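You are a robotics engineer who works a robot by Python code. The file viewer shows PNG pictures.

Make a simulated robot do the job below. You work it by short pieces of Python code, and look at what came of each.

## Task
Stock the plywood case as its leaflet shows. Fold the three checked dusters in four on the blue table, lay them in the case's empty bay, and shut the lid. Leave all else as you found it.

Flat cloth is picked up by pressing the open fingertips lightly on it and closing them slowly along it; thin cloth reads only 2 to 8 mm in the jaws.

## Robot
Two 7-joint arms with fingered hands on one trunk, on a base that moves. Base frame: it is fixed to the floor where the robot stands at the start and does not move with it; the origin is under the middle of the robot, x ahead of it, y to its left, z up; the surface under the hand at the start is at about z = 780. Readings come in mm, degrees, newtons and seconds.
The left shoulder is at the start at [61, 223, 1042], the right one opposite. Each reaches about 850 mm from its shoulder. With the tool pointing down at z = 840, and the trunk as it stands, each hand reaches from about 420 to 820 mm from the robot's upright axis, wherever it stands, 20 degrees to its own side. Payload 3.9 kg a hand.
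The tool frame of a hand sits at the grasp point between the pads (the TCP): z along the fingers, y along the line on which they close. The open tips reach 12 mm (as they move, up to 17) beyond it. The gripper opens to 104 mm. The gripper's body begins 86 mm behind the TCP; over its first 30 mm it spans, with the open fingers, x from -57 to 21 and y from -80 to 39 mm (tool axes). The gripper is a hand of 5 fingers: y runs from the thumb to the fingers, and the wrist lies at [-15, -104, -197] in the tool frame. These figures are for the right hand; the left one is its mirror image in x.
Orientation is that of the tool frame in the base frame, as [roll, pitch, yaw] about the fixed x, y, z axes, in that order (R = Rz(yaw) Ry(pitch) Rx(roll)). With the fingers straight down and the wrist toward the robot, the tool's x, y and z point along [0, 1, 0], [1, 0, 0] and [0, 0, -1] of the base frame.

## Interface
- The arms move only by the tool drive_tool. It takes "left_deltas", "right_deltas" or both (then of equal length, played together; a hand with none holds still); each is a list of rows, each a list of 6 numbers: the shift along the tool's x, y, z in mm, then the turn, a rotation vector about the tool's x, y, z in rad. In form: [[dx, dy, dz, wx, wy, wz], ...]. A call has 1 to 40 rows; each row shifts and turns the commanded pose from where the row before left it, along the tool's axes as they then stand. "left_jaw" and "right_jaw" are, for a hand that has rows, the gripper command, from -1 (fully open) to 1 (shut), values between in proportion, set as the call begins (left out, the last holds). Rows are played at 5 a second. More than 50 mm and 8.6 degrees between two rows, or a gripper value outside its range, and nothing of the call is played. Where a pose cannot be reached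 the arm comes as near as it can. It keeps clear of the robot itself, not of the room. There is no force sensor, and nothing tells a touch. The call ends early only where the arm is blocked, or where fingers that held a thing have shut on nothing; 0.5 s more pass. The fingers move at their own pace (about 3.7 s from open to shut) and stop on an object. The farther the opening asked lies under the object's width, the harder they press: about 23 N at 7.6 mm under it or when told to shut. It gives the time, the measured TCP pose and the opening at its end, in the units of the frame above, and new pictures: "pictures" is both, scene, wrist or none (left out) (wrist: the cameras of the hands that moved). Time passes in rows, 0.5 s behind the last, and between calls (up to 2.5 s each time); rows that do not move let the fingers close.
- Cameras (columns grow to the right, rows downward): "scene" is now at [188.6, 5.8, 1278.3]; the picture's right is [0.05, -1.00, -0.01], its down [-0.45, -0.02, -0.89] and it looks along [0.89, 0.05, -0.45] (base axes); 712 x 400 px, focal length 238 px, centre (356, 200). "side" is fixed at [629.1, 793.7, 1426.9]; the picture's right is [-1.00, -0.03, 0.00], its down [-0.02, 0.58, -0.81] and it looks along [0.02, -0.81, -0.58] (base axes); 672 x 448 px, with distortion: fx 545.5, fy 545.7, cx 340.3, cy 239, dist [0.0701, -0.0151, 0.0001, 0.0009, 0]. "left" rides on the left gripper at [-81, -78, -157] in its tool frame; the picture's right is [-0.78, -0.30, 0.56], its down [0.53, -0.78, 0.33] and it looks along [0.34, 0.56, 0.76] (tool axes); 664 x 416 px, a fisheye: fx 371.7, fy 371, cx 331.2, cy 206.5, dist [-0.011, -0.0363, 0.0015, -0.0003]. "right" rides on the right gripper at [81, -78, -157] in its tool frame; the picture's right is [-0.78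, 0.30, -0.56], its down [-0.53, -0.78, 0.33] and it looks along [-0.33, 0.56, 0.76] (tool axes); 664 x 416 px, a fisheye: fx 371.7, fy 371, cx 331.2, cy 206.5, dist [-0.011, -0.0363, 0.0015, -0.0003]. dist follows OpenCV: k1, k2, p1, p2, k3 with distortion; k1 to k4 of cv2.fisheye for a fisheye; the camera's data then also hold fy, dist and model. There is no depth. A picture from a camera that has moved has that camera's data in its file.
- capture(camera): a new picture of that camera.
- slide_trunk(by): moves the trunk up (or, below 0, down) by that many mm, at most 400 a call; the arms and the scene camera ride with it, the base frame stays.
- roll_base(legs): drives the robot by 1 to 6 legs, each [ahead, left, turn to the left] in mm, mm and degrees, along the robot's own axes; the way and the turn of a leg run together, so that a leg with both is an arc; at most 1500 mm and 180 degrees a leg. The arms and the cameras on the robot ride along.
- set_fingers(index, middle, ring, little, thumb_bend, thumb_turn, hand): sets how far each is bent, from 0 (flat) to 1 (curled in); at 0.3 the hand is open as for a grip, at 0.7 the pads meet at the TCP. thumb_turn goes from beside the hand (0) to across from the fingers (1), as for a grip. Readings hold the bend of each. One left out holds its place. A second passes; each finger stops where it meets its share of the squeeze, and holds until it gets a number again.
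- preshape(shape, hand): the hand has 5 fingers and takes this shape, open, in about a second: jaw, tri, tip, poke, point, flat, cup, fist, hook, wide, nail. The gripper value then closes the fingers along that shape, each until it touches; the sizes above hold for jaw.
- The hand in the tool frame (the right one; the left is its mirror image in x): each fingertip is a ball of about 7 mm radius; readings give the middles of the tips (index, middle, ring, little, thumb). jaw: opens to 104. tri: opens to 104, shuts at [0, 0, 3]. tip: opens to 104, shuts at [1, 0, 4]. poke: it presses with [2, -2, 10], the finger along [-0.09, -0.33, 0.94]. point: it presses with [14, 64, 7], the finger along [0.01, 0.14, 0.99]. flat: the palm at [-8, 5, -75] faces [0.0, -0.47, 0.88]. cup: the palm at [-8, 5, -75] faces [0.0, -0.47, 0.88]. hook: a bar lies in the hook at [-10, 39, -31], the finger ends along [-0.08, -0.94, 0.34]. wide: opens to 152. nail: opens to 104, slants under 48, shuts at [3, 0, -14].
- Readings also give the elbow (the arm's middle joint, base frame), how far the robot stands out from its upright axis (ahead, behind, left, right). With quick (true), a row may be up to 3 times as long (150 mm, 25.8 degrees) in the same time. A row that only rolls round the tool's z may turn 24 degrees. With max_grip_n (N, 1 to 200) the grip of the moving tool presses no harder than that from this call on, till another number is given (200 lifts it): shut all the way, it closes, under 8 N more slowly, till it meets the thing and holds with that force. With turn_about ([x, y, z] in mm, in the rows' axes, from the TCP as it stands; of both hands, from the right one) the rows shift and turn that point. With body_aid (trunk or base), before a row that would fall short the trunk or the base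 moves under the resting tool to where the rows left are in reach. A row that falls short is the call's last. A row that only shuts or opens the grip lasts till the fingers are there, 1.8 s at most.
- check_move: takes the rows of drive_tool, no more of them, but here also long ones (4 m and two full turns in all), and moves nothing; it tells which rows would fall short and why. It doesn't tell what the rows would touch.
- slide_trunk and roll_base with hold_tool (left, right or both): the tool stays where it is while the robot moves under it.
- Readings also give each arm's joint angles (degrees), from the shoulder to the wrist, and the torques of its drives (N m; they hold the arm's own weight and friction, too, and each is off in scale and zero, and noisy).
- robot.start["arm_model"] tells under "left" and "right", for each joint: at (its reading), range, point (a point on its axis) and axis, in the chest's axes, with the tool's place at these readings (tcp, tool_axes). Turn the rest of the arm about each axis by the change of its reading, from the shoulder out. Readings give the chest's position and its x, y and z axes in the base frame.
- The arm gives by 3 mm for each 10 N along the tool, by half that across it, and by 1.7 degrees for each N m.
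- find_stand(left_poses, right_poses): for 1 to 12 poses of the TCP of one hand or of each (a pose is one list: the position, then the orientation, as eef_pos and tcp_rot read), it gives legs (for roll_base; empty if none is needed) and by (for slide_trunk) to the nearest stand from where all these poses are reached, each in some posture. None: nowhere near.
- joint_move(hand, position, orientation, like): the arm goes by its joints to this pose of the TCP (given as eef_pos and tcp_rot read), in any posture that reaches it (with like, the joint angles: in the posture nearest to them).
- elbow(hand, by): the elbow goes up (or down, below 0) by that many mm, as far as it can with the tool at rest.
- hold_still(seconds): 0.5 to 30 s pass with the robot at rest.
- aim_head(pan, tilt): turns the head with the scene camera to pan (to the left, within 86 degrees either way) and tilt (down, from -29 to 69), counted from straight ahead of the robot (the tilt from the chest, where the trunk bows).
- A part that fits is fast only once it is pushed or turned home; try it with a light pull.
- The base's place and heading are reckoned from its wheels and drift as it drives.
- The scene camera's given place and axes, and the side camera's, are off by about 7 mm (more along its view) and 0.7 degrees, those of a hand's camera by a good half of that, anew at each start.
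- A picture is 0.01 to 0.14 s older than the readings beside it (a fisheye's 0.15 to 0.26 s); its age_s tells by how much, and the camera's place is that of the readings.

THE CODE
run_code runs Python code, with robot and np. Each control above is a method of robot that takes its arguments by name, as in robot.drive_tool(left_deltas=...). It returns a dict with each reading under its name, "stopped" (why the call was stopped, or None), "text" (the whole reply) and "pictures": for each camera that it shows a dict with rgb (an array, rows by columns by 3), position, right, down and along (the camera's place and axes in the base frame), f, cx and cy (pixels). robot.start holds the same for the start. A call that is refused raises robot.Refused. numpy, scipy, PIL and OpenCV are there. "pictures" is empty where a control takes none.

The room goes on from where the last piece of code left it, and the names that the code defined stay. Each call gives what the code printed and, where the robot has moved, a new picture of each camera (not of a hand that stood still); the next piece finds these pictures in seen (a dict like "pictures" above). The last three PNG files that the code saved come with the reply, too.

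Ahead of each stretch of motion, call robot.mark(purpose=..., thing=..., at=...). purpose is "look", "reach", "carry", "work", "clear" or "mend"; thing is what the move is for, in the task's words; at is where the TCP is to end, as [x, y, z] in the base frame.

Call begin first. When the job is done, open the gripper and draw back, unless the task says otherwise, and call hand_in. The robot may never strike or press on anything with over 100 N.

Request:
begin()

```text
The code runs in /workdir/runs/start0.
clock: 0.0
left_eef_pos: [454.7, 195.2, 1102.9]
left_tcp_rot: [-179.8, 0.1, 90.0]
left_grip_width: 103.6
left_shape: jaw
left_bend: [0.3, 0.3, 0.3, 0.3, 0.3, 0.97]
left_fingertips: [[-6.1, 57.6, 2.0], [10.9, 59.1, 4.9], [28.2, 59.8, -0.6], [42.5, 56.7, -19.1], [-0.1, -58.5, 1.1]]
left_joint angles: [134.2, 50.3, -79.8, 111.6, 91.2, -98.1, 61.3]
left_joint torques: [11.53, -3.97, 5.64, -2.56, -0.79, 0.5, 0.09]
left_elbow: [245.0, 463.0, 1170.0]
right_eef_pos: [454.7, -112.9, 1083.2]
right_tcp_rot: [-179.9, 0.0, 89.9]
right_grip_width: 103.6
right_shape: jaw
right_bend: [0.3, 0.3, 0.3, 0.3, 0.3, 0.97]
right_fingertips: [[6.5, 57.9, 2.7], [-11.4, 59.0, 3.9], [-27.9, 58.8, 0.8], [-43.1, 56.6, -18.7], [0.2, -59.2, 1.5]]
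right_joint angles: [127.3, 37.3, -74.3, 112.0, -93.9, 101.8, -106.7]
right_joint torques: [12.16, -1.57, 6.16, -3.14, -0.59, -0.26, 0.11]
right_elbow: [301.0, -406.0, 1170.0]
trunk travel left (down, up): [-167.0, 224.0]
robot x, y, heading: [-3.8, 2.2, 0.2]
stands out: [530.0, 430.0, 530.0, 480.0]
chest position: [23.5, 0.4, 1048.5]
chest axes: [[0.9837, -0.0001, -0.1799], [0.0, 1.0, -0.0004], [0.1799, 0.0004, 0.9837]]
head pan, tilt: [3.0, 16.7]
at 0 s; pictures: scene, right, left, side
```

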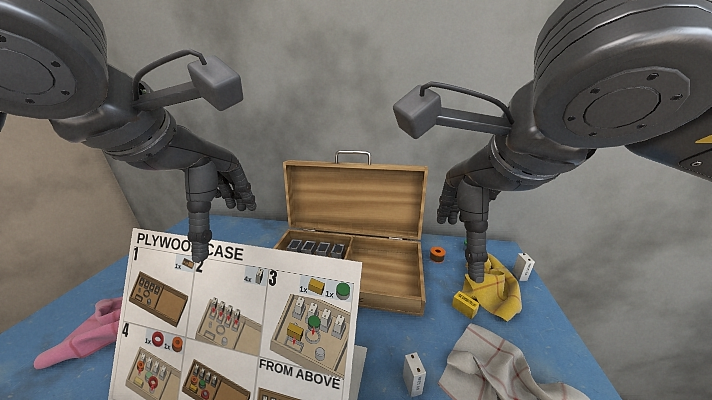

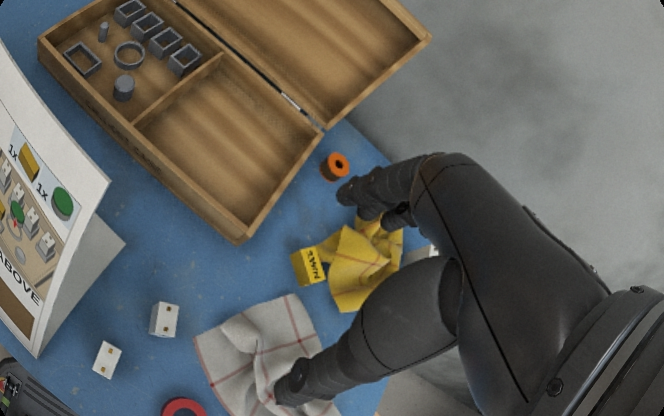

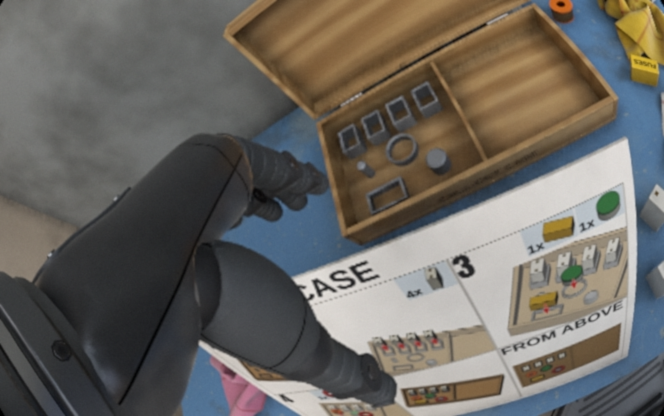

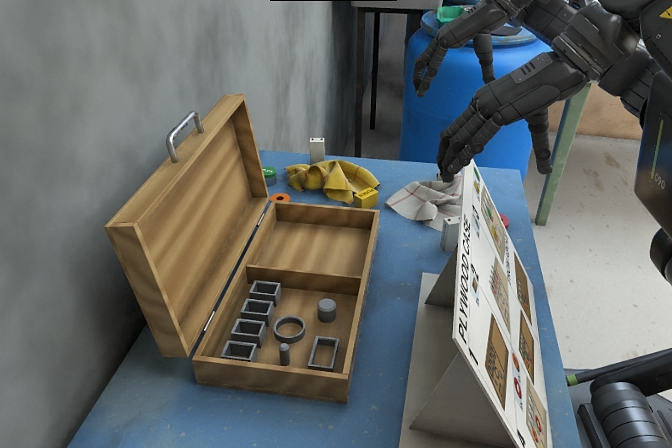

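```python
import os, json
from PIL import Image
print(os.getcwd())
st=robot.start
print(st.keys())
for k,v in st['pictures'].items():
    print(k,{a:(b if a!='rgb' else b.shape) for a,b in v.items()})
print(st['arm_model'])
def save(p,name,scale=2,box=None):
    im=Image.fromarray(p['rgb'] if isinstance(p,dict) else p)
    if box: im=im.crop(box)
    im=im.resize((int(im.width*scale),int(im.height*scale)),Image.LANCZOS)
    im.save(name)
save(st['pictures']['scene'],'s0.png',4,(90,210,390,400))
save(st['pictures']['left'],'l0.png',3,(200,120,664,416))
print([m for m in dir(robot) if not m.startswith('_')])
```

```text
/workdir/runs/start0
dict_keys(['stopped', 'text', 'clock', 'left_eef_pos', 'left_tcp_rot', 'left_grip_width', 'left_shape', 'left_bend', 'left_fingertips', 'left_joint angles', 'left_joint torques', 'left_elbow', 'right_eef_pos', 'right_tcp_rot', 'right_grip_width', 'right_shape', 'right_bend', 'right_fingertips', 'right_joint angles', 'right_joint torques', 'right_elbow', 'trunk travel left (down, up)', 'robot x, y, heading', 'stands out', 'chest position', 'chest axes', 'head pan, tilt', 'pictures', 'arm_model'])
scene {'position': array([ 188.6,    5.8, 1278.3]), 'right': array([ 0.0513, -0.9986, -0.009 ]), 'down': array([-0.454 , -0.0153, -0.8908]), 'along': array([ 0.8895,  0.0498, -0.4542]), 'f': 238.0, 'cx': 356.0, 'cy': 200.0, 'age_s': 0.04, 'rgb': (400, 712, 3)}
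right {'position': array([ 377.3,  -32. , 1240.7]), 'right': array([ 0.296 , -0.7764,  0.5566]), 'down': array([-0.7785, -0.5335, -0.3303]), 'along': array([ 0.5534, -0.3356, -0.7623]), 'f': 371.7, 'cx': 331.2, 'cy': 206.5, 'fy': 371.0, 'dist': array([-0.011 , -0.0363,  0.0015, -0.0003]), 'model': 'fisheye', 'age_s': 0.204, 'rgb': (416, 664, 3)}
left {'position': array([ 376.6,  113.6, 1260. ]), 'right': array([-0.2989, -0.7773, -0.5535]), 'down': array([-0.7782,  0.5343, -0.3301]), 'along': array([ 0.5524,  0.3321, -0.7646]), 'f': 371.7, 'cx': 331.2, 'cy': 206.5, 'fy': 371.0, 'dist': array([-0.011 , -0.0363,  0.0015, -0.0003]), 'model': 'fisheye', 'age_s': 0.215, 'rgb': (416, 664, 3)}
side {'position': array([ 629.1,  793.7, 1426.9]), 'right': array([-0.9997, -0.0259,  0.    ]), 'down': array([-0.0151,  0.5846, -0.8112]), 'along': array([ 0.021 , -0.8109, -0.5848]), 'f': 545.5, 'cx': 340.3, 'cy': 239.0, 'fy': 545.7, 'dist': array([ 0.0701, -0.0151,  0.0001,  0.0009,  0.    ]), 'model': 'radial', 'age_s': 0.074, 'rgb': (448, 672, 3)}
{'left': {'at': [134.21, 50.29, -79.75, 111.6, 91.18, -98.1, 61.25], 'range': [[-66.0, 170.0], [-23.0, 147.0], [-147.0, 147.0], [2.0, 144.0], [-164.0, 164.0], [-115.0, 115.0], [-172.0, 172.0]], 'point': [[38.1, 153.1, 0.4], [38.1, 222.6, 0.5], [83.0, 298.2, 44.4], [196.2, 462.0, 159.9], [229.0, 387.7, 216.1], [274.3, 209.3, 307.7], [314.7, 209.3, 270.4]], 'axis': [[0.0001, -1.0, -0.0004], [-0.6985, -0.0003, 0.7156], [-0.4571, -0.7692, -0.4466], [0.7853, -0.1133, -0.6086], [-0.22, 0.8679, -0.4455], [-0.5948, -0.4813, -0.6439], [-0.7345, -0.0002, 0.6786]], 'slides': [False, False, False, False, False, False, False], 'tcp': [412.2, 194.3, 132.3], 'tool_axes': [[-0.0004, 1.0, -0.0002], [0.984, 0.0004, 0.1782], [0.1782, -0.0001, -0.984]]}, 'right':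 {'at': [127.27, 37.32, -74.33, 112.03, -93.91, 101.78, -106.69], 'range': [[-66.0, 170.0], [-23.0, 147.0], [-147.0, 147.0], [2.0, 144.0], [-164.0, 164.0], [-115.0, 115.0], [-172.0, 172.0]], 'point': [[38.1, -154.0, 0.3], [38.1, -223.5, 0.3], [100.2, -283.1, 47.7], [251.2, -406.8, 169.7], [269.1, -321.6, 216.5], [277.5, -128.9, 287.8], [318.0, -128.9, 250.6]], 'axis': [[0.0001, -1.0, -0.0004], [0.607, 0.0004, -0.7947], [0.6321, -0.6064, 0.4825], [-0.7146, -0.2152, 0.6657], [0.0409, 0.9371, 0.3468], [-0.6481, 0.289, -0.7046], [0.7361, 0.0004, -0.6769]], 'slides': [False, False, False, False, False, False, False], 'tcp': [415.9, -113.8, 112.7], 'tool_axes': [[0.001, 1.0, 0.0017], [0.9836, -0.0012, 0.1805], [0.1805, 0.0015, -0.9836]]}}
['Refused', 'start']
at 0 s; pictures: s0.png, l0.png
```

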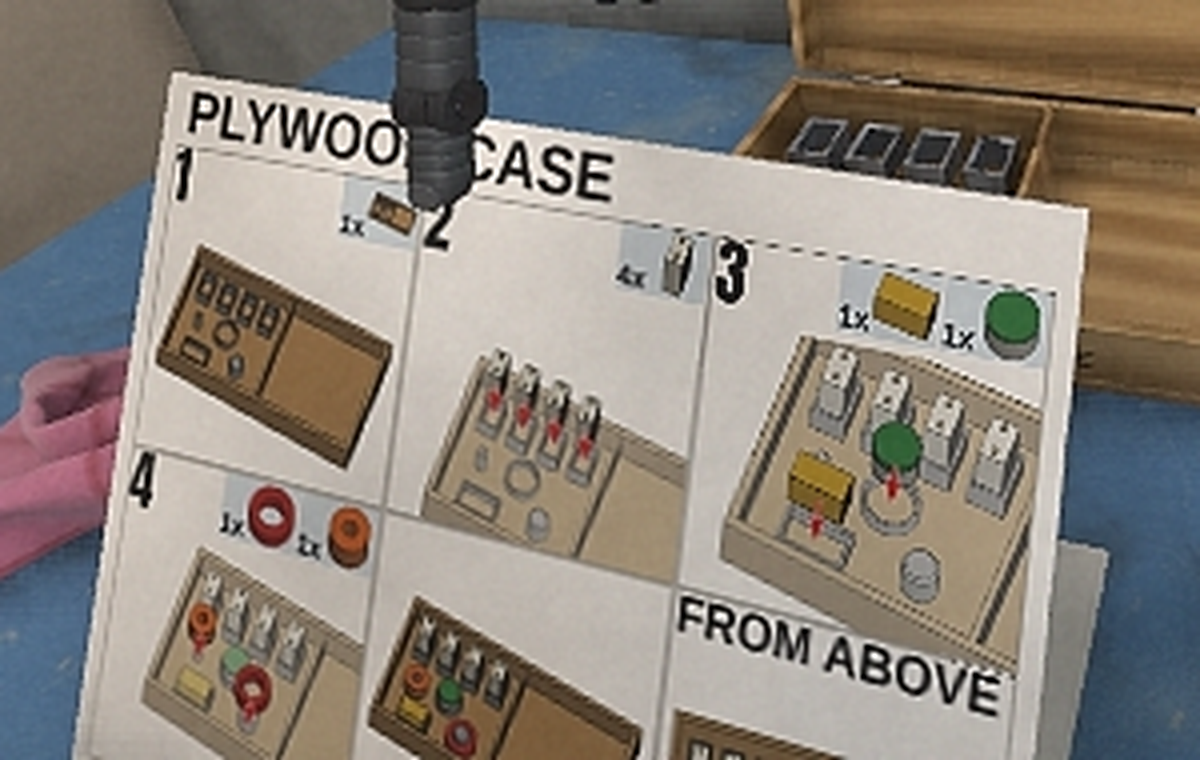

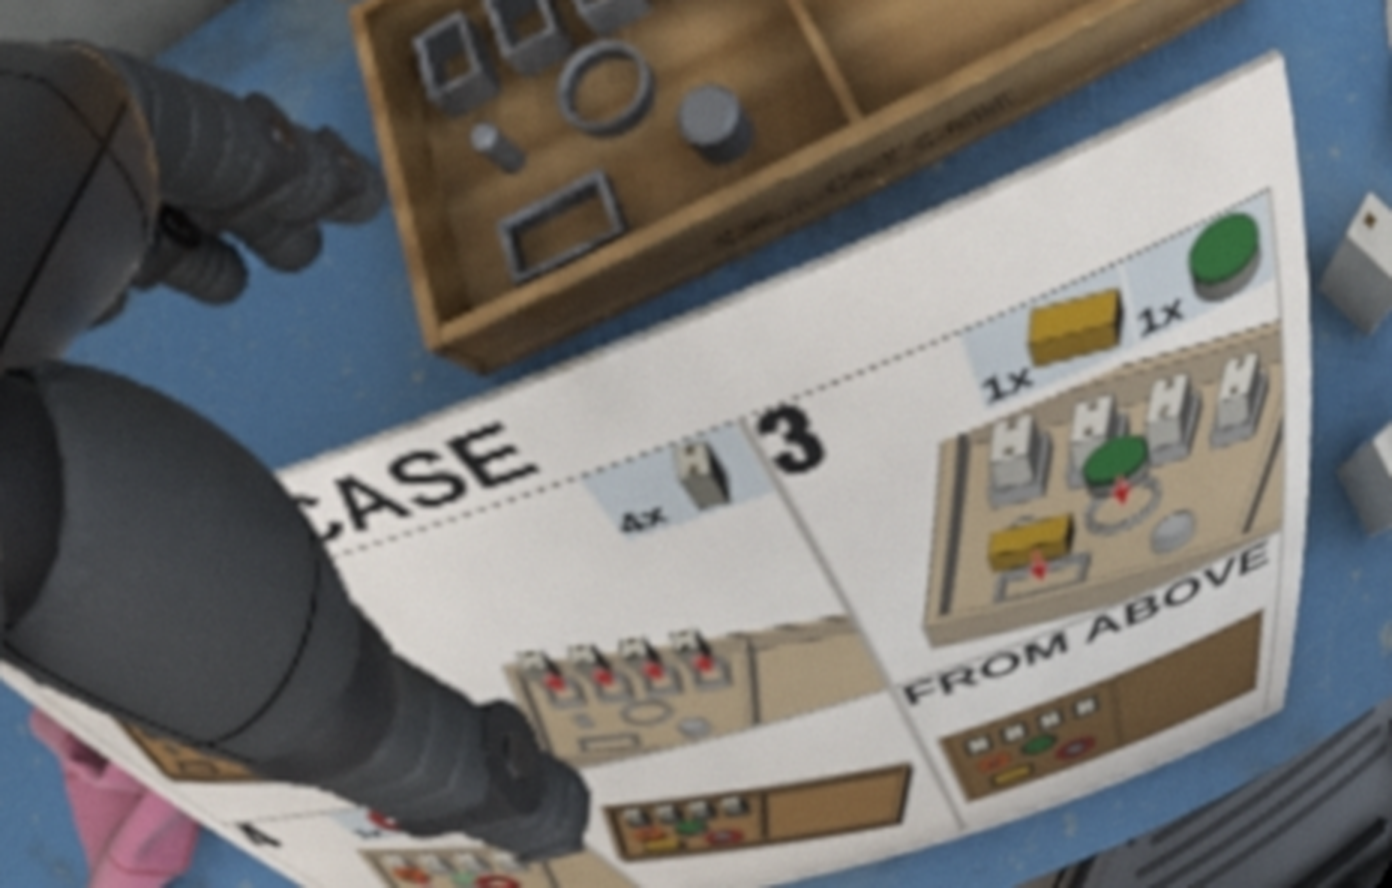

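```python
robot.mark(purpose="look", thing="blue table and leaflet", at=[454.7,-112.9,1083.2])
r=robot.aim_head(pan=-10,tilt=45)
print(r['text'])
S1=r['pictures']['scene']
save(S1,'s1.png',2.4)
```

```text
clock: 1.3
left_eef_pos: [454.8, 195.6, 1102.7]
left_tcp_rot: [-179.7, 0.1, 90.0]
left_grip_width: 103.6
left_shape: jaw
left_bend: [0.3, 0.3, 0.3, 0.3, 0.3, 0.97]
left_fingertips: [[-6.1, 57.6, 2.0], [10.9, 59.1, 4.9], [28.2, 59.8, -0.6], [42.5, 56.7, -19.1], [-0.1, -58.5, 1.1]]
left_joint angles: [134.2, 50.3, -79.8, 111.5, 91.2, -98.1, 61.2]
left_joint torques: [11.54, -4.25, 5.54, -2.37, -0.78, 0.49, 0.08]
left_elbow: [245.0, 463.0, 1170.0]
right_eef_pos: [454.8, -113.0, 1083.2]
right_tcp_rot: [-179.9, 0.0, 89.9]
right_grip_width: 103.6
right_shape: jaw
right_bend: [0.3, 0.3, 0.3, 0.3, 0.3, 0.97]
right_fingertips: [[6.5, 57.9, 2.7], [-11.4, 59.0, 3.9], [-27.9, 58.8, 0.8], [-43.1, 56.6, -18.7], [0.2, -59.2, 1.5]]
right_joint angles: [127.3, 37.3, -74.3, 112.0, -93.9, 101.8, -106.8]
right_joint torques: [11.67, -0.89, 5.9, -3.42, -0.59, -0.22, 0.14]
right_elbow: [301.0, -406.0, 1170.0]
trunk travel left (down, up): [-167.0, 224.0]
robot x, y, heading: [-3.8, 2.2, 0.2]
stands out: [530.0, 430.0, 530.0, 480.0]
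chest position: [23.5, 0.4, 1048.5]
chest axes: [[0.9837, -0.0001, -0.1798], [0.0, 1.0, -0.0004], [0.1798, 0.0004, 0.9837]]
head pan, tilt: [-10.1, 45.0]
at 1 s; pictures: scene, side, s1.png
```

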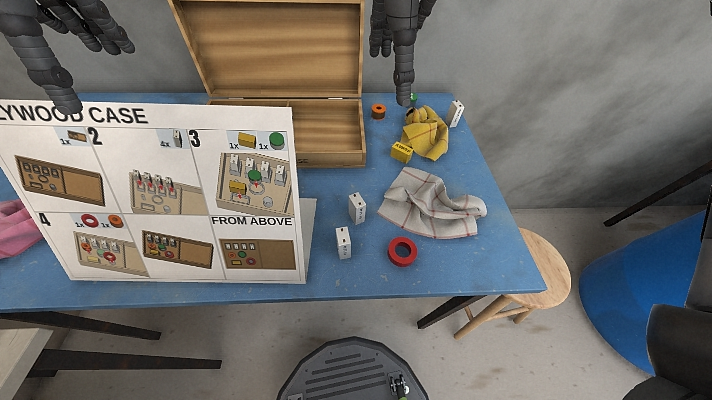

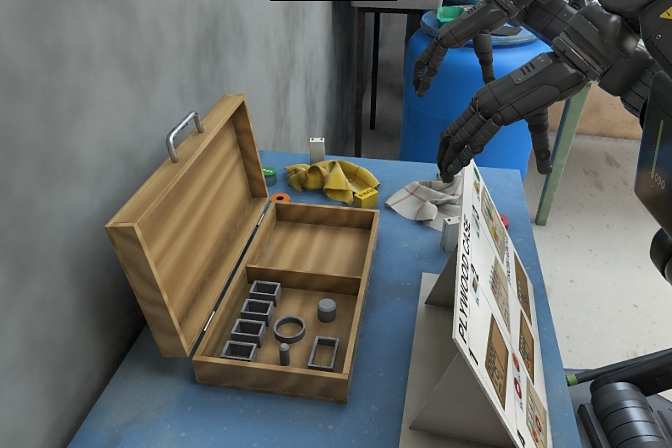

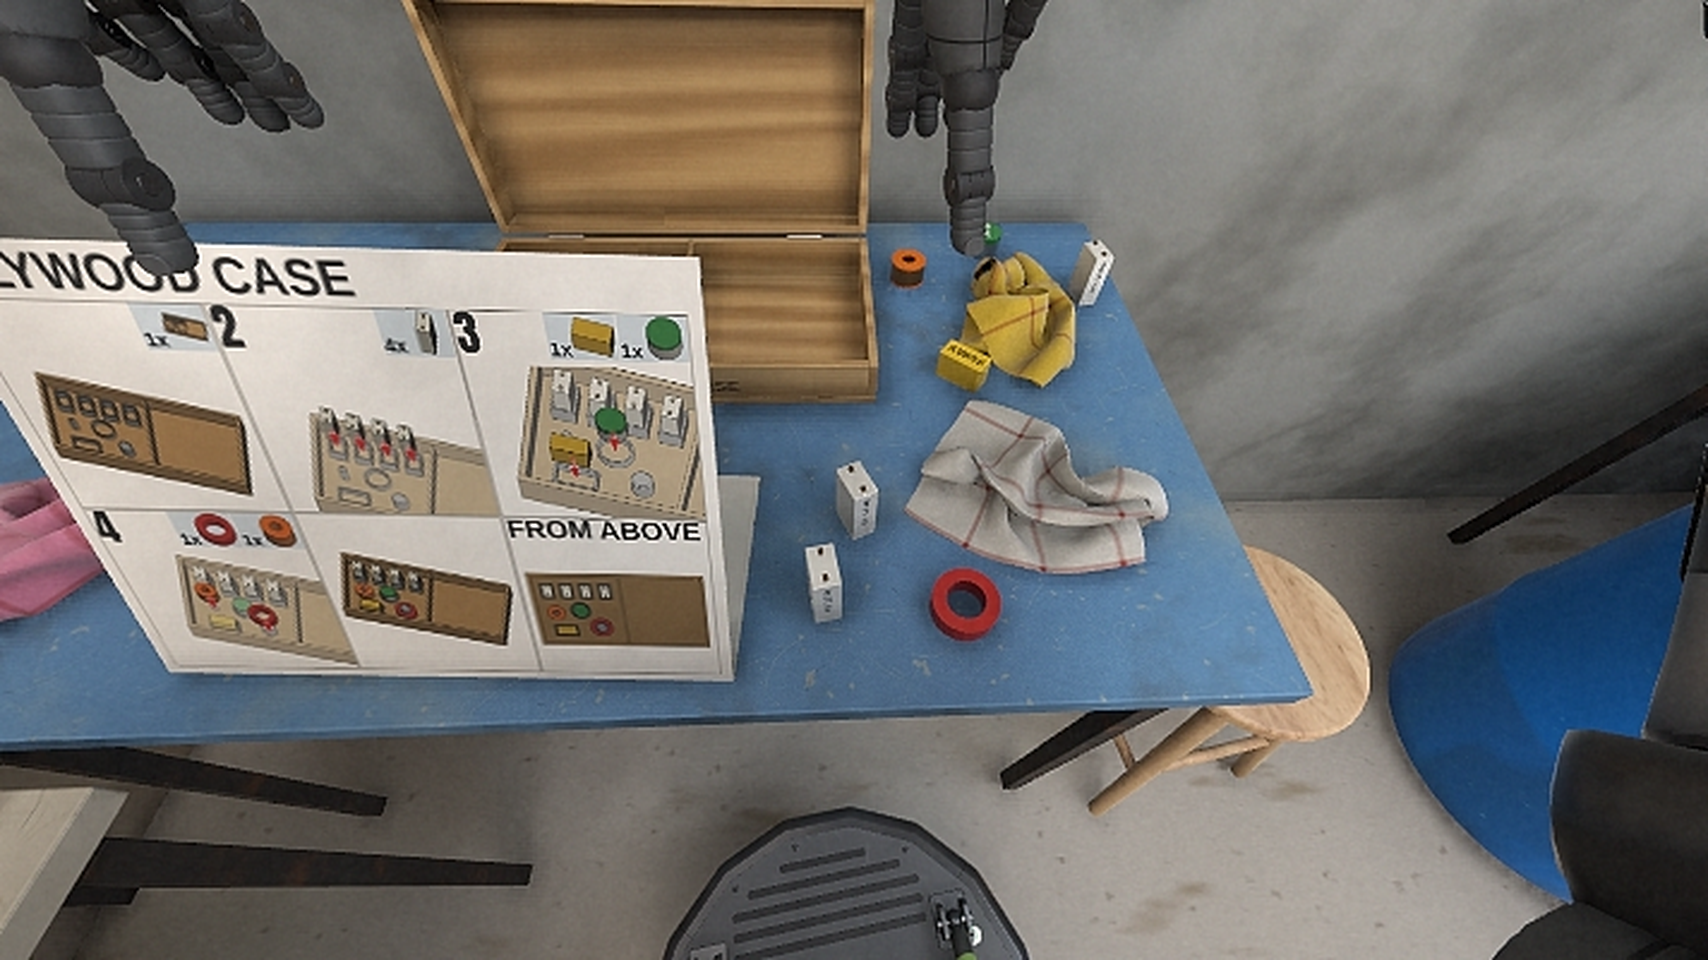

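```python
robot.mark(purpose="look", thing="third duster and fourth block", at=[454.7,-112.9,1083.2])
r=robot.aim_head(pan=45,tilt=38)
S2=r['pictures']['scene']
save(S2,'s2.png',2.4)
```

```text
at 3 s; pictures: scene, side, s2.png
```

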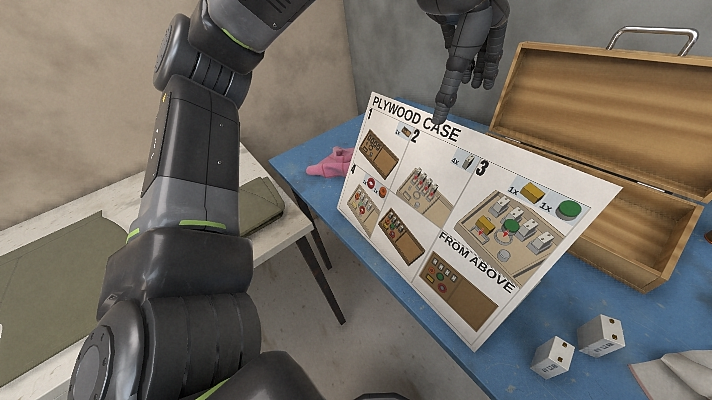

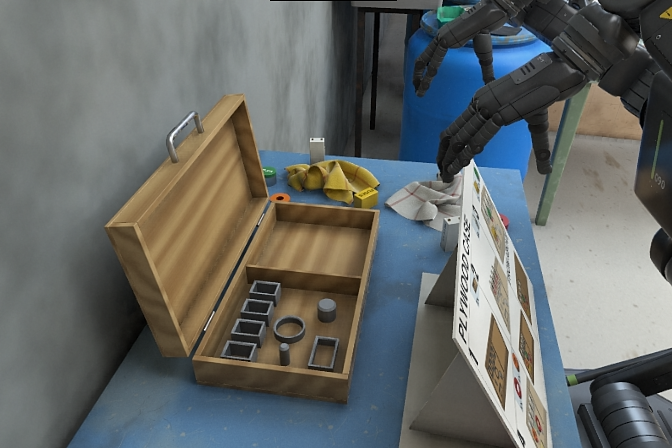

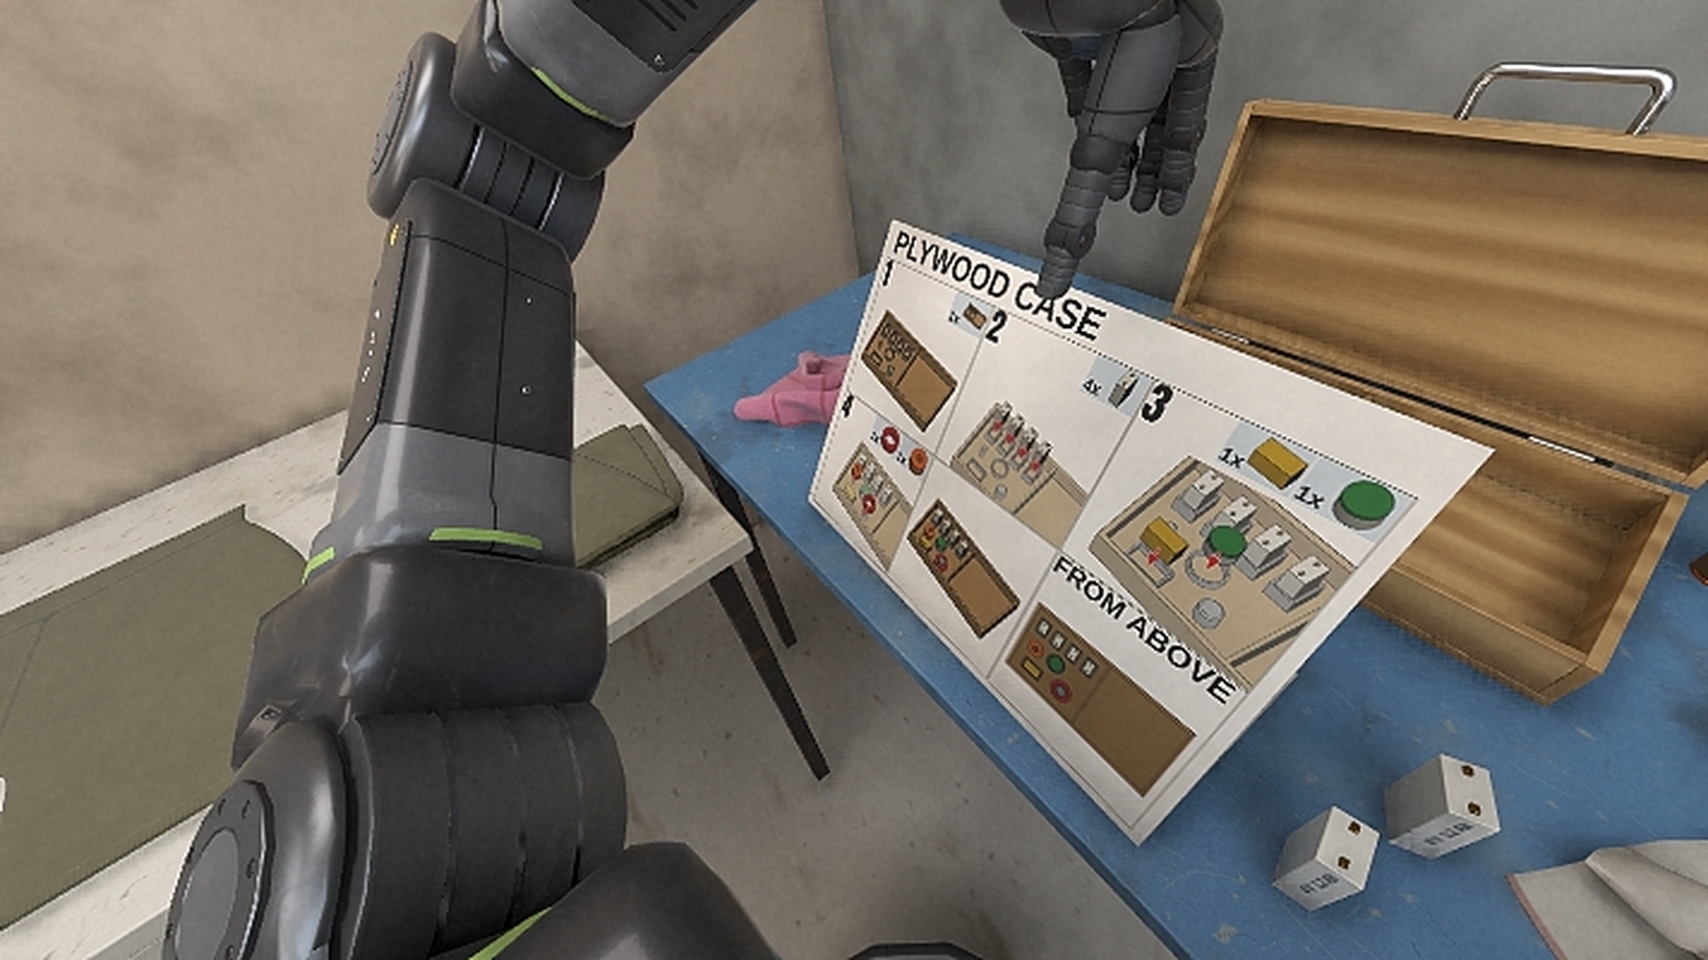

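```python
save(S1,'a.png',8,(360,80,480,175))
sd=st['pictures']['side']
save(sd,'b.png',8,(250,125,400,220))
save(st['pictures']['right'],'c.png',6,(270,130,470,330))
```

```text
at 3 s; pictures: a.png, b.png, c.png
```

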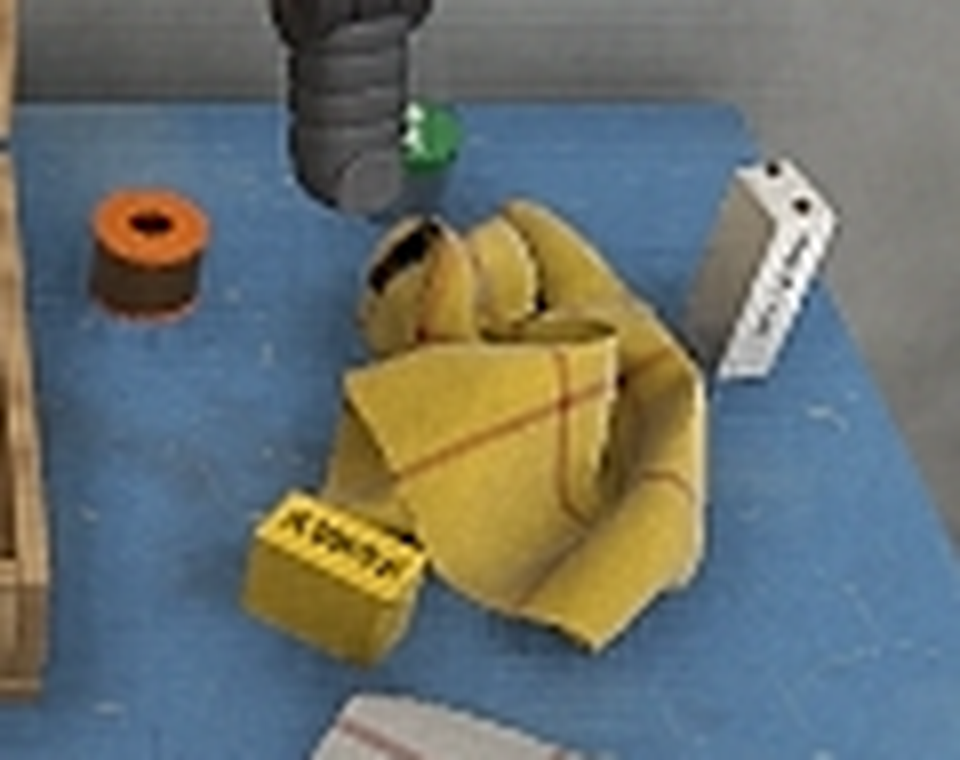

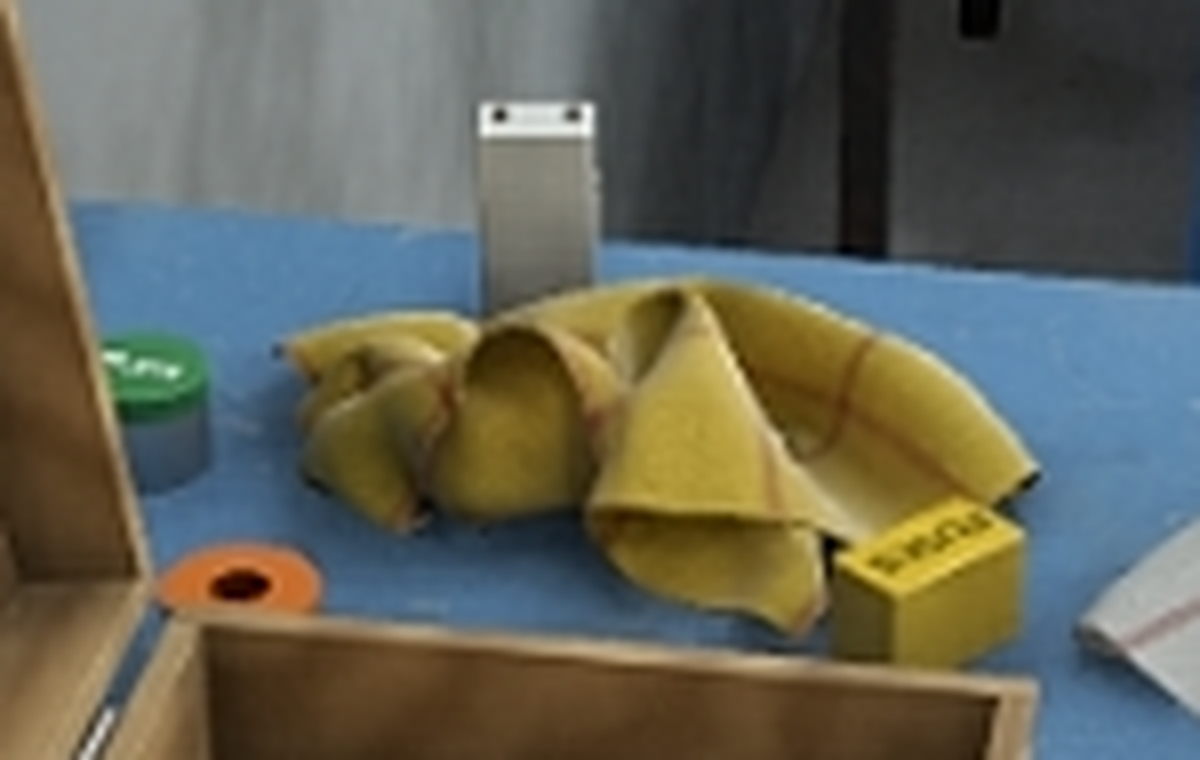

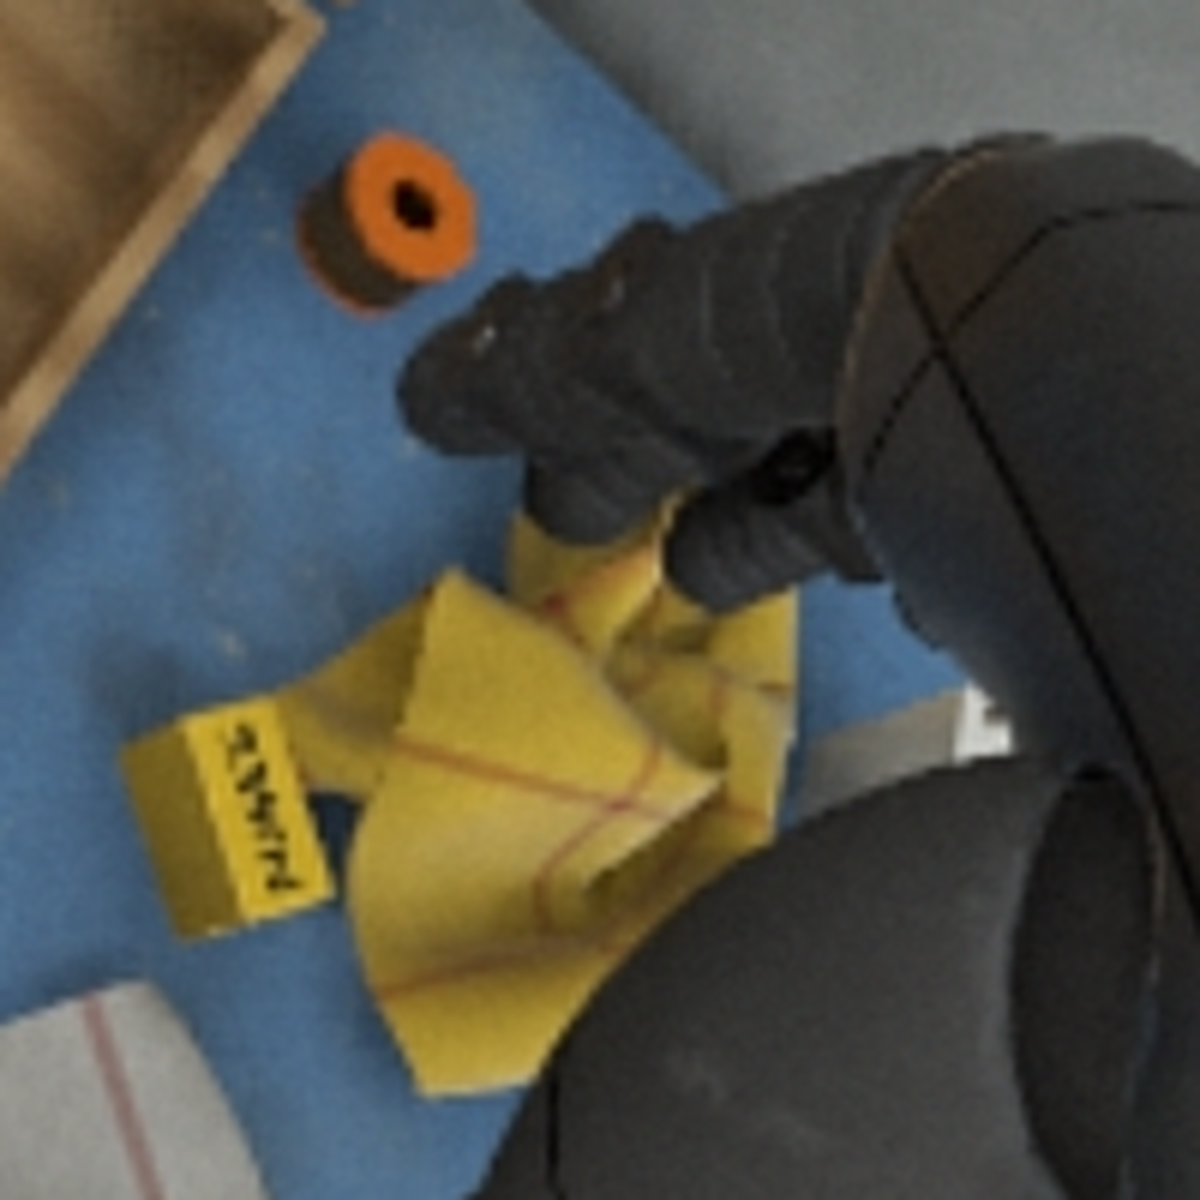

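```python
import cv2
from scipy.spatial.transform import Rotation as Rot
from scipy.optimize import least_squares
from PIL import ImageDraw
def camR(p):
    R=np.array([p['right'],p['down'],p['along']],float).T
    u,s,vt=np.linalg.svd(R); return u@vt
def proj(p,P):
    P=np.atleast_2d(np.array(P,float))
    c=(P-p['position'])@camR(p)
    x=c[:,0]/c[:,2];y=c[:,1]/c[:,2]
    m=p.get('model'); fy=p.get('fy',p['f'])
    if m=='fisheye':
        r=np.hypot(c[:,0],c[:,1]); th=np.arctan2(r,c[:,2]); k=p['dist']
        td=th*(1+k[0]*th**2+k[1]*th**4+k[2]*th**6+k[3]*th**8)
        x=td*c[:,0]/np.maximum(r,1e-9); y=td*c[:,1]/np.maximum(r,1e-9)
        bad=th>1.35
        x=np.where(bad,1e3,x)
    elif m=='radial':
        k1,k2,p1,p2,k3=p['dist']; r2=x*x+y*y; d=1+k1*r2+k2*r2**2+k3*r2**3
        x,y=x*d+2*p1*x*y+p2*(r2+2*x*x), y*d+p1*(r2+2*y*y)+2*p2*x*y
        x=np.where((c[:,2]<=0)|(r2>1.5),1e3,x)
    else:
        x=np.where(c[:,2]<=0,1e3,x)
    return np.stack([p['f']*x+p['cx'],fy*y+p['cy']],1)
def ray(p,u,v):
    K=np.array([[p['f'],0,p['cx']],[0,p.get('fy',p['f']),p['cy']],[0,0,1.]])
    pt=np.array([[[u,v]]],float); m=p.get('model')
    if m=='fisheye': x,y=cv2.fisheye.undistortPoints(pt,K,np.array(p['dist'],float))[0,0]
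    elif m=='radial': x,y=cv2.undistortPoints(pt,K,np.array(p['dist'],float))[0,0]
    else: x,y=(u-p['cx'])/p['f'],(v-p['cy'])/p['f']
    d=camR(p)@np.array([x,y,1.]); return d/np.linalg.norm(d)
def onz(p,u,v,z=780):
    d=ray(p,u,v); return p['position']+d*(z-p['position'][2])/d[2]
def tri(*obs):
    A=np.zeros((3,3));b=np.zeros(3)
    for p,u,v in obs:
        d=ray(p,u,v);M=np.eye(3)-np.outer(d,d);A+=M;b+=M@p['position']
    X=np.linalg.solve(A,b)
    return X.round(1),[np.round(proj(p,X)[0]-[u,v],1).tolist() for p,u,v in obs]
def topview(p,x0,x1,y0,y1,z=780,s=1.0,grid=50,name=None):
    # up = +x, left = +y
    H=int((x1-x0)*s);W=int((y1-y0)*s)
    X=x1-np.arange(H)/s;Y=y1-np.arange(W)/s
    XX,YY=np.meshgrid(X,Y,indexing='ij')
    uv=proj(p,np.stack([XX.ravel(),YY.ravel(),np.full(XX.size,z)],1)).reshape(H,W,2).astype(np.float32)
    im=Image.fromarray(cv2.remap(p['rgb'],uv[...,0],uv[...,1],cv2.INTER_CUBIC))
    if grid:
        d=ImageDraw.Draw(im,'RGBA')
        for x in range(int(np.ceil(x0/grid))*grid,int(x1)+1,grid):
            d.line([(0,(x1-x)*s),(W,(x1-x)*s)],fill=(255,255,255,60)); d.text((2,(x1-x)*s),str(x),fill=(255,255,0))
        for y in range(int(np.ceil(y0/grid))*grid,int(y1)+1,grid):
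            d.line([((y1-y)*s,0),((y1-y)*s,H)],fill=(255,255,255,60)); d.text(((y1-y)*s+2,2),str(y),fill=(255,255,0))
    if name: im.save(name)
    return im
S0=st['pictures']['scene'];R0=st['pictures']['right'];L0=st['pictures']['left'];SD=sd
topview(S1,250,1000,-750,850,s=1.0,name='a.png')
topview(SD,250,1000,-750,850,s=1.0,name='b.png')
topview(S2,250,1000,-300,1300,s=1.0,name='c.png')
```

```text
at 3 s; pictures: a.png, b.png, c.png
```

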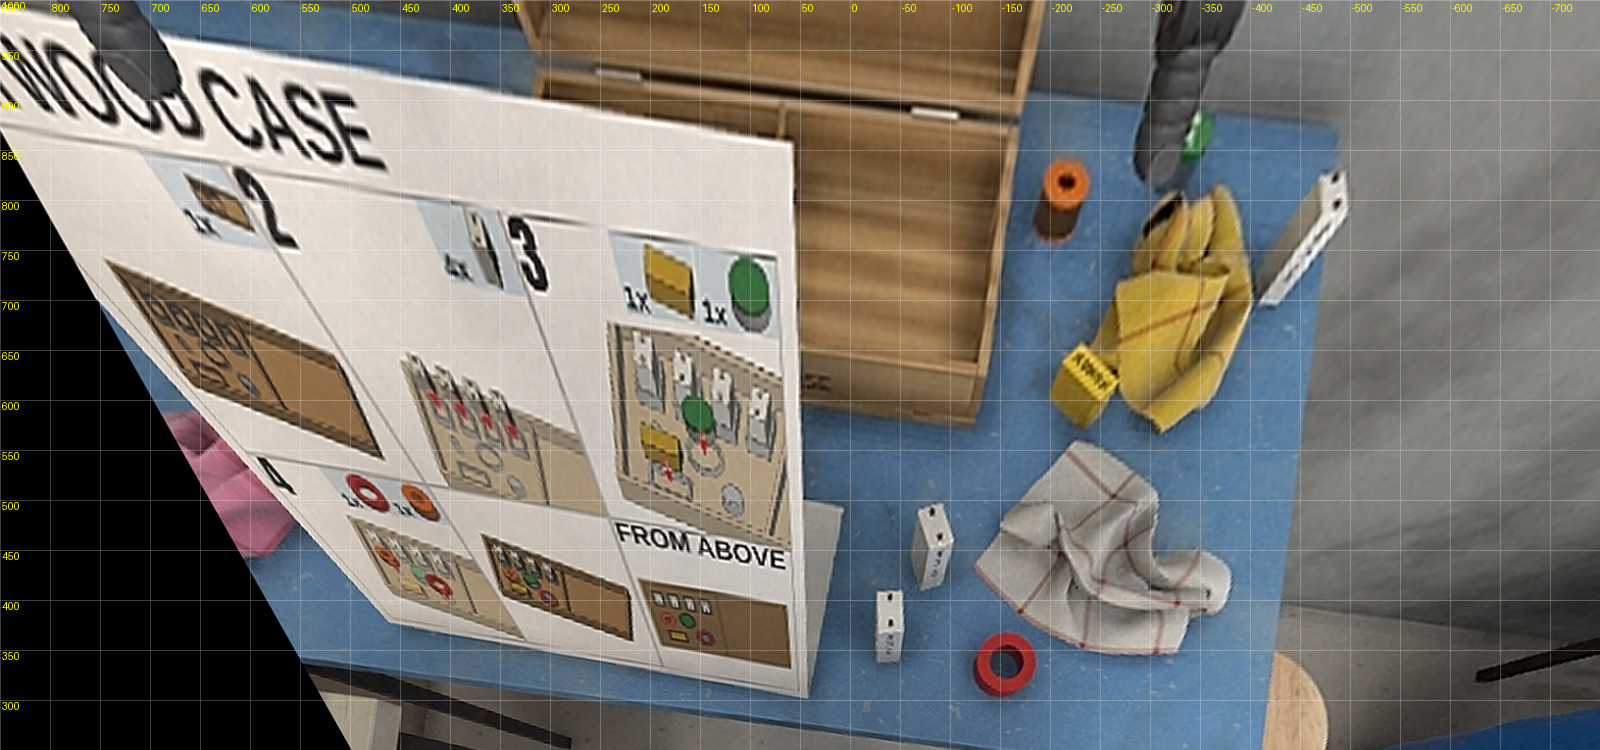

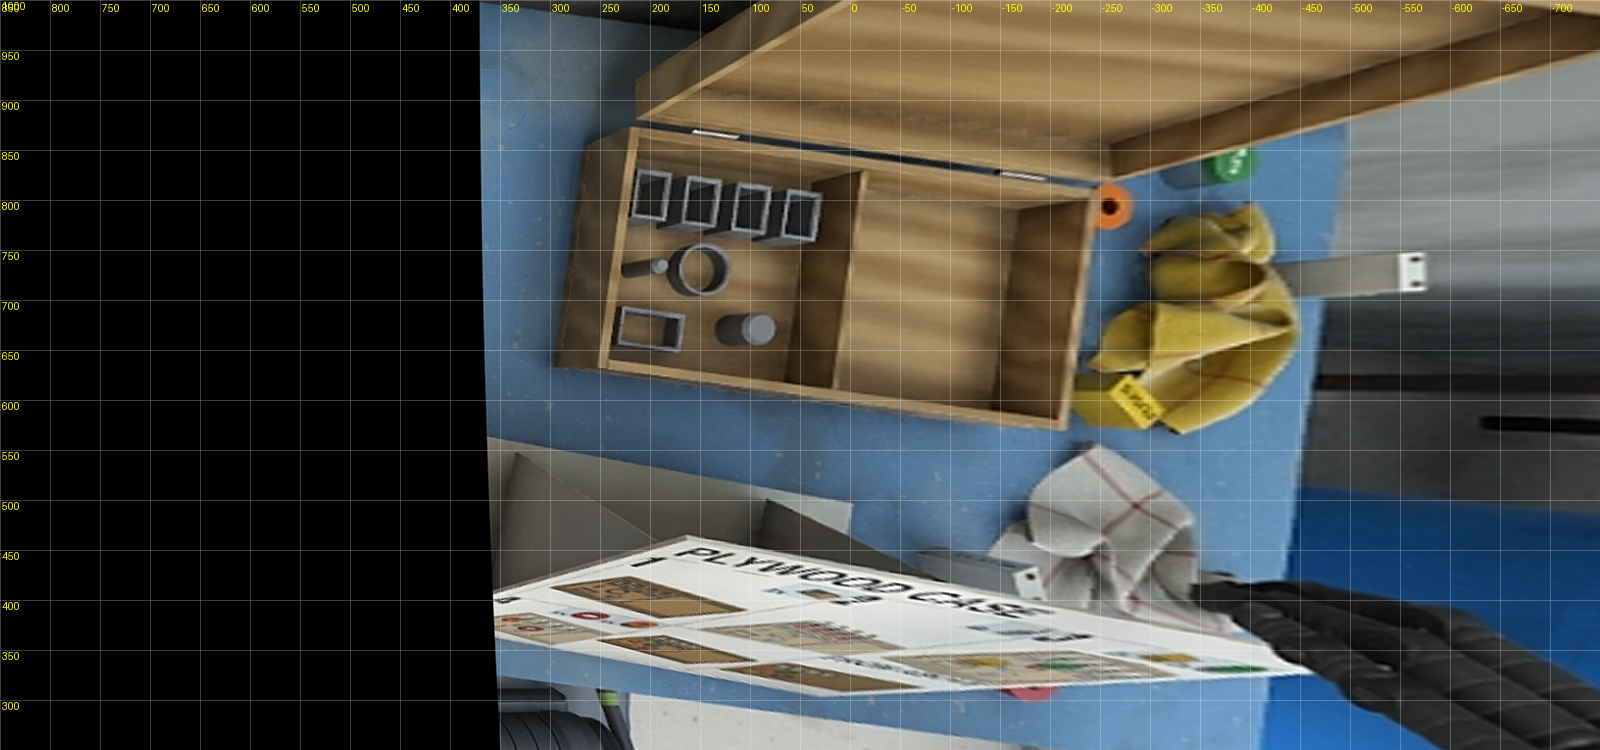

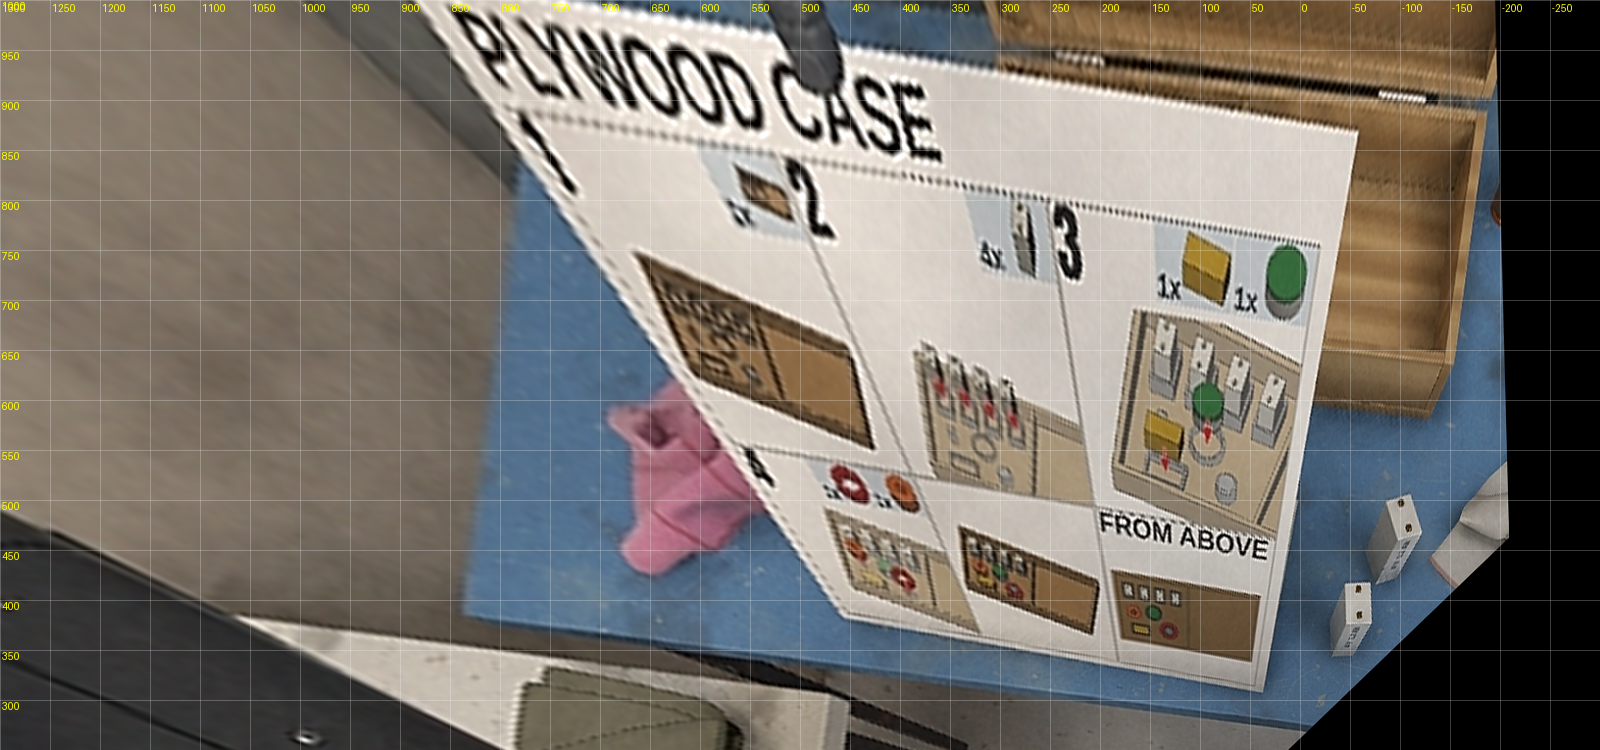

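```python
import time
def cap(cam,n=1):
    acc=None
    for i in range(n):
        r=robot.capture(camera=cam); p=r['pictures'][cam]
        acc=p['rgb'].astype(float) if acc is None else acc+p['rgb']
    p=dict(p); p['rgb']=np.clip(acc/n+0.5,0,255).astype(np.uint8); p['state']={k:v for k,v in r.items() if k not in('pictures','text')}
    return p
t=time.time()
SDa=cap('side',6);Ra=cap('right',6);La=cap('left',6);S2a=cap('scene',6)
print(time.time()-t, SDa['state'].get('clock'), SDa['state'].keys())
def zoom(p,box,scale,name,pts=None,step=10,lines=None,gamma=1.0):
    rgb=p['rgb'] if isinstance(p,dict) else p
    if gamma!=1: rgb=(255*(rgb/255.)**gamma).astype(np.uint8)
    im=Image.fromarray(rgb).crop(box); im=im.resize((int(im.width*scale),int(im.height*scale)),Image.BICUBIC)
    d=ImageDraw.Draw(im,'RGBA')
    f=lambda u,v:((u+0.5-box[0])*scale,(v+0.5-box[1])*scale)
    if step:
        for u in range(int(np.ceil(box[0]/step))*step,box[2],step):
            x=f(u,0)[0]; d.line([(x,0),(x,8)],fill=(255,255,0)); d.text((x+2,8),str(u),fill=(255,255,0))
            for v in range(int(np.ceil(box[1]/step))*step,box[3],step):
                y=f(0,v)[1]; d.ellipse([x-1,y-1,x+1,y+1],fill=(0,255,255,150))
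        for v in range(int(np.ceil(box[1]/step))*step,box[3],step):
            y=f(0,v)[1]; d.line([(0,y),(8,y)],fill=(255,255,0)); d.text((10,y-5),str(v),fill=(255,255,0))
    if pts is not None:
        for u,v in pts:
            x,y=f(u,v); d.line([(x-5,y),(x+5,y)],fill=(255,0,0)); d.line([(x,y-5),(x,y+5)],fill=(255,0,0))
    if lines is not None:
        for L in lines:
            d.line([f(u,v) for u,v in L],fill=(255,0,0,200))
    im.save(name)
zoom(SDa,(180,255,380,410),7,'a.png')
zoom(La,(305,50,505,250),6,'b.png')
zoom(Ra,(25,0,235,150),7,'c.png')
```

```text
7.206589937210083 None dict_keys(['stopped', 'taken'])
at 3 s; pictures: a.png, b.png, c.png
```

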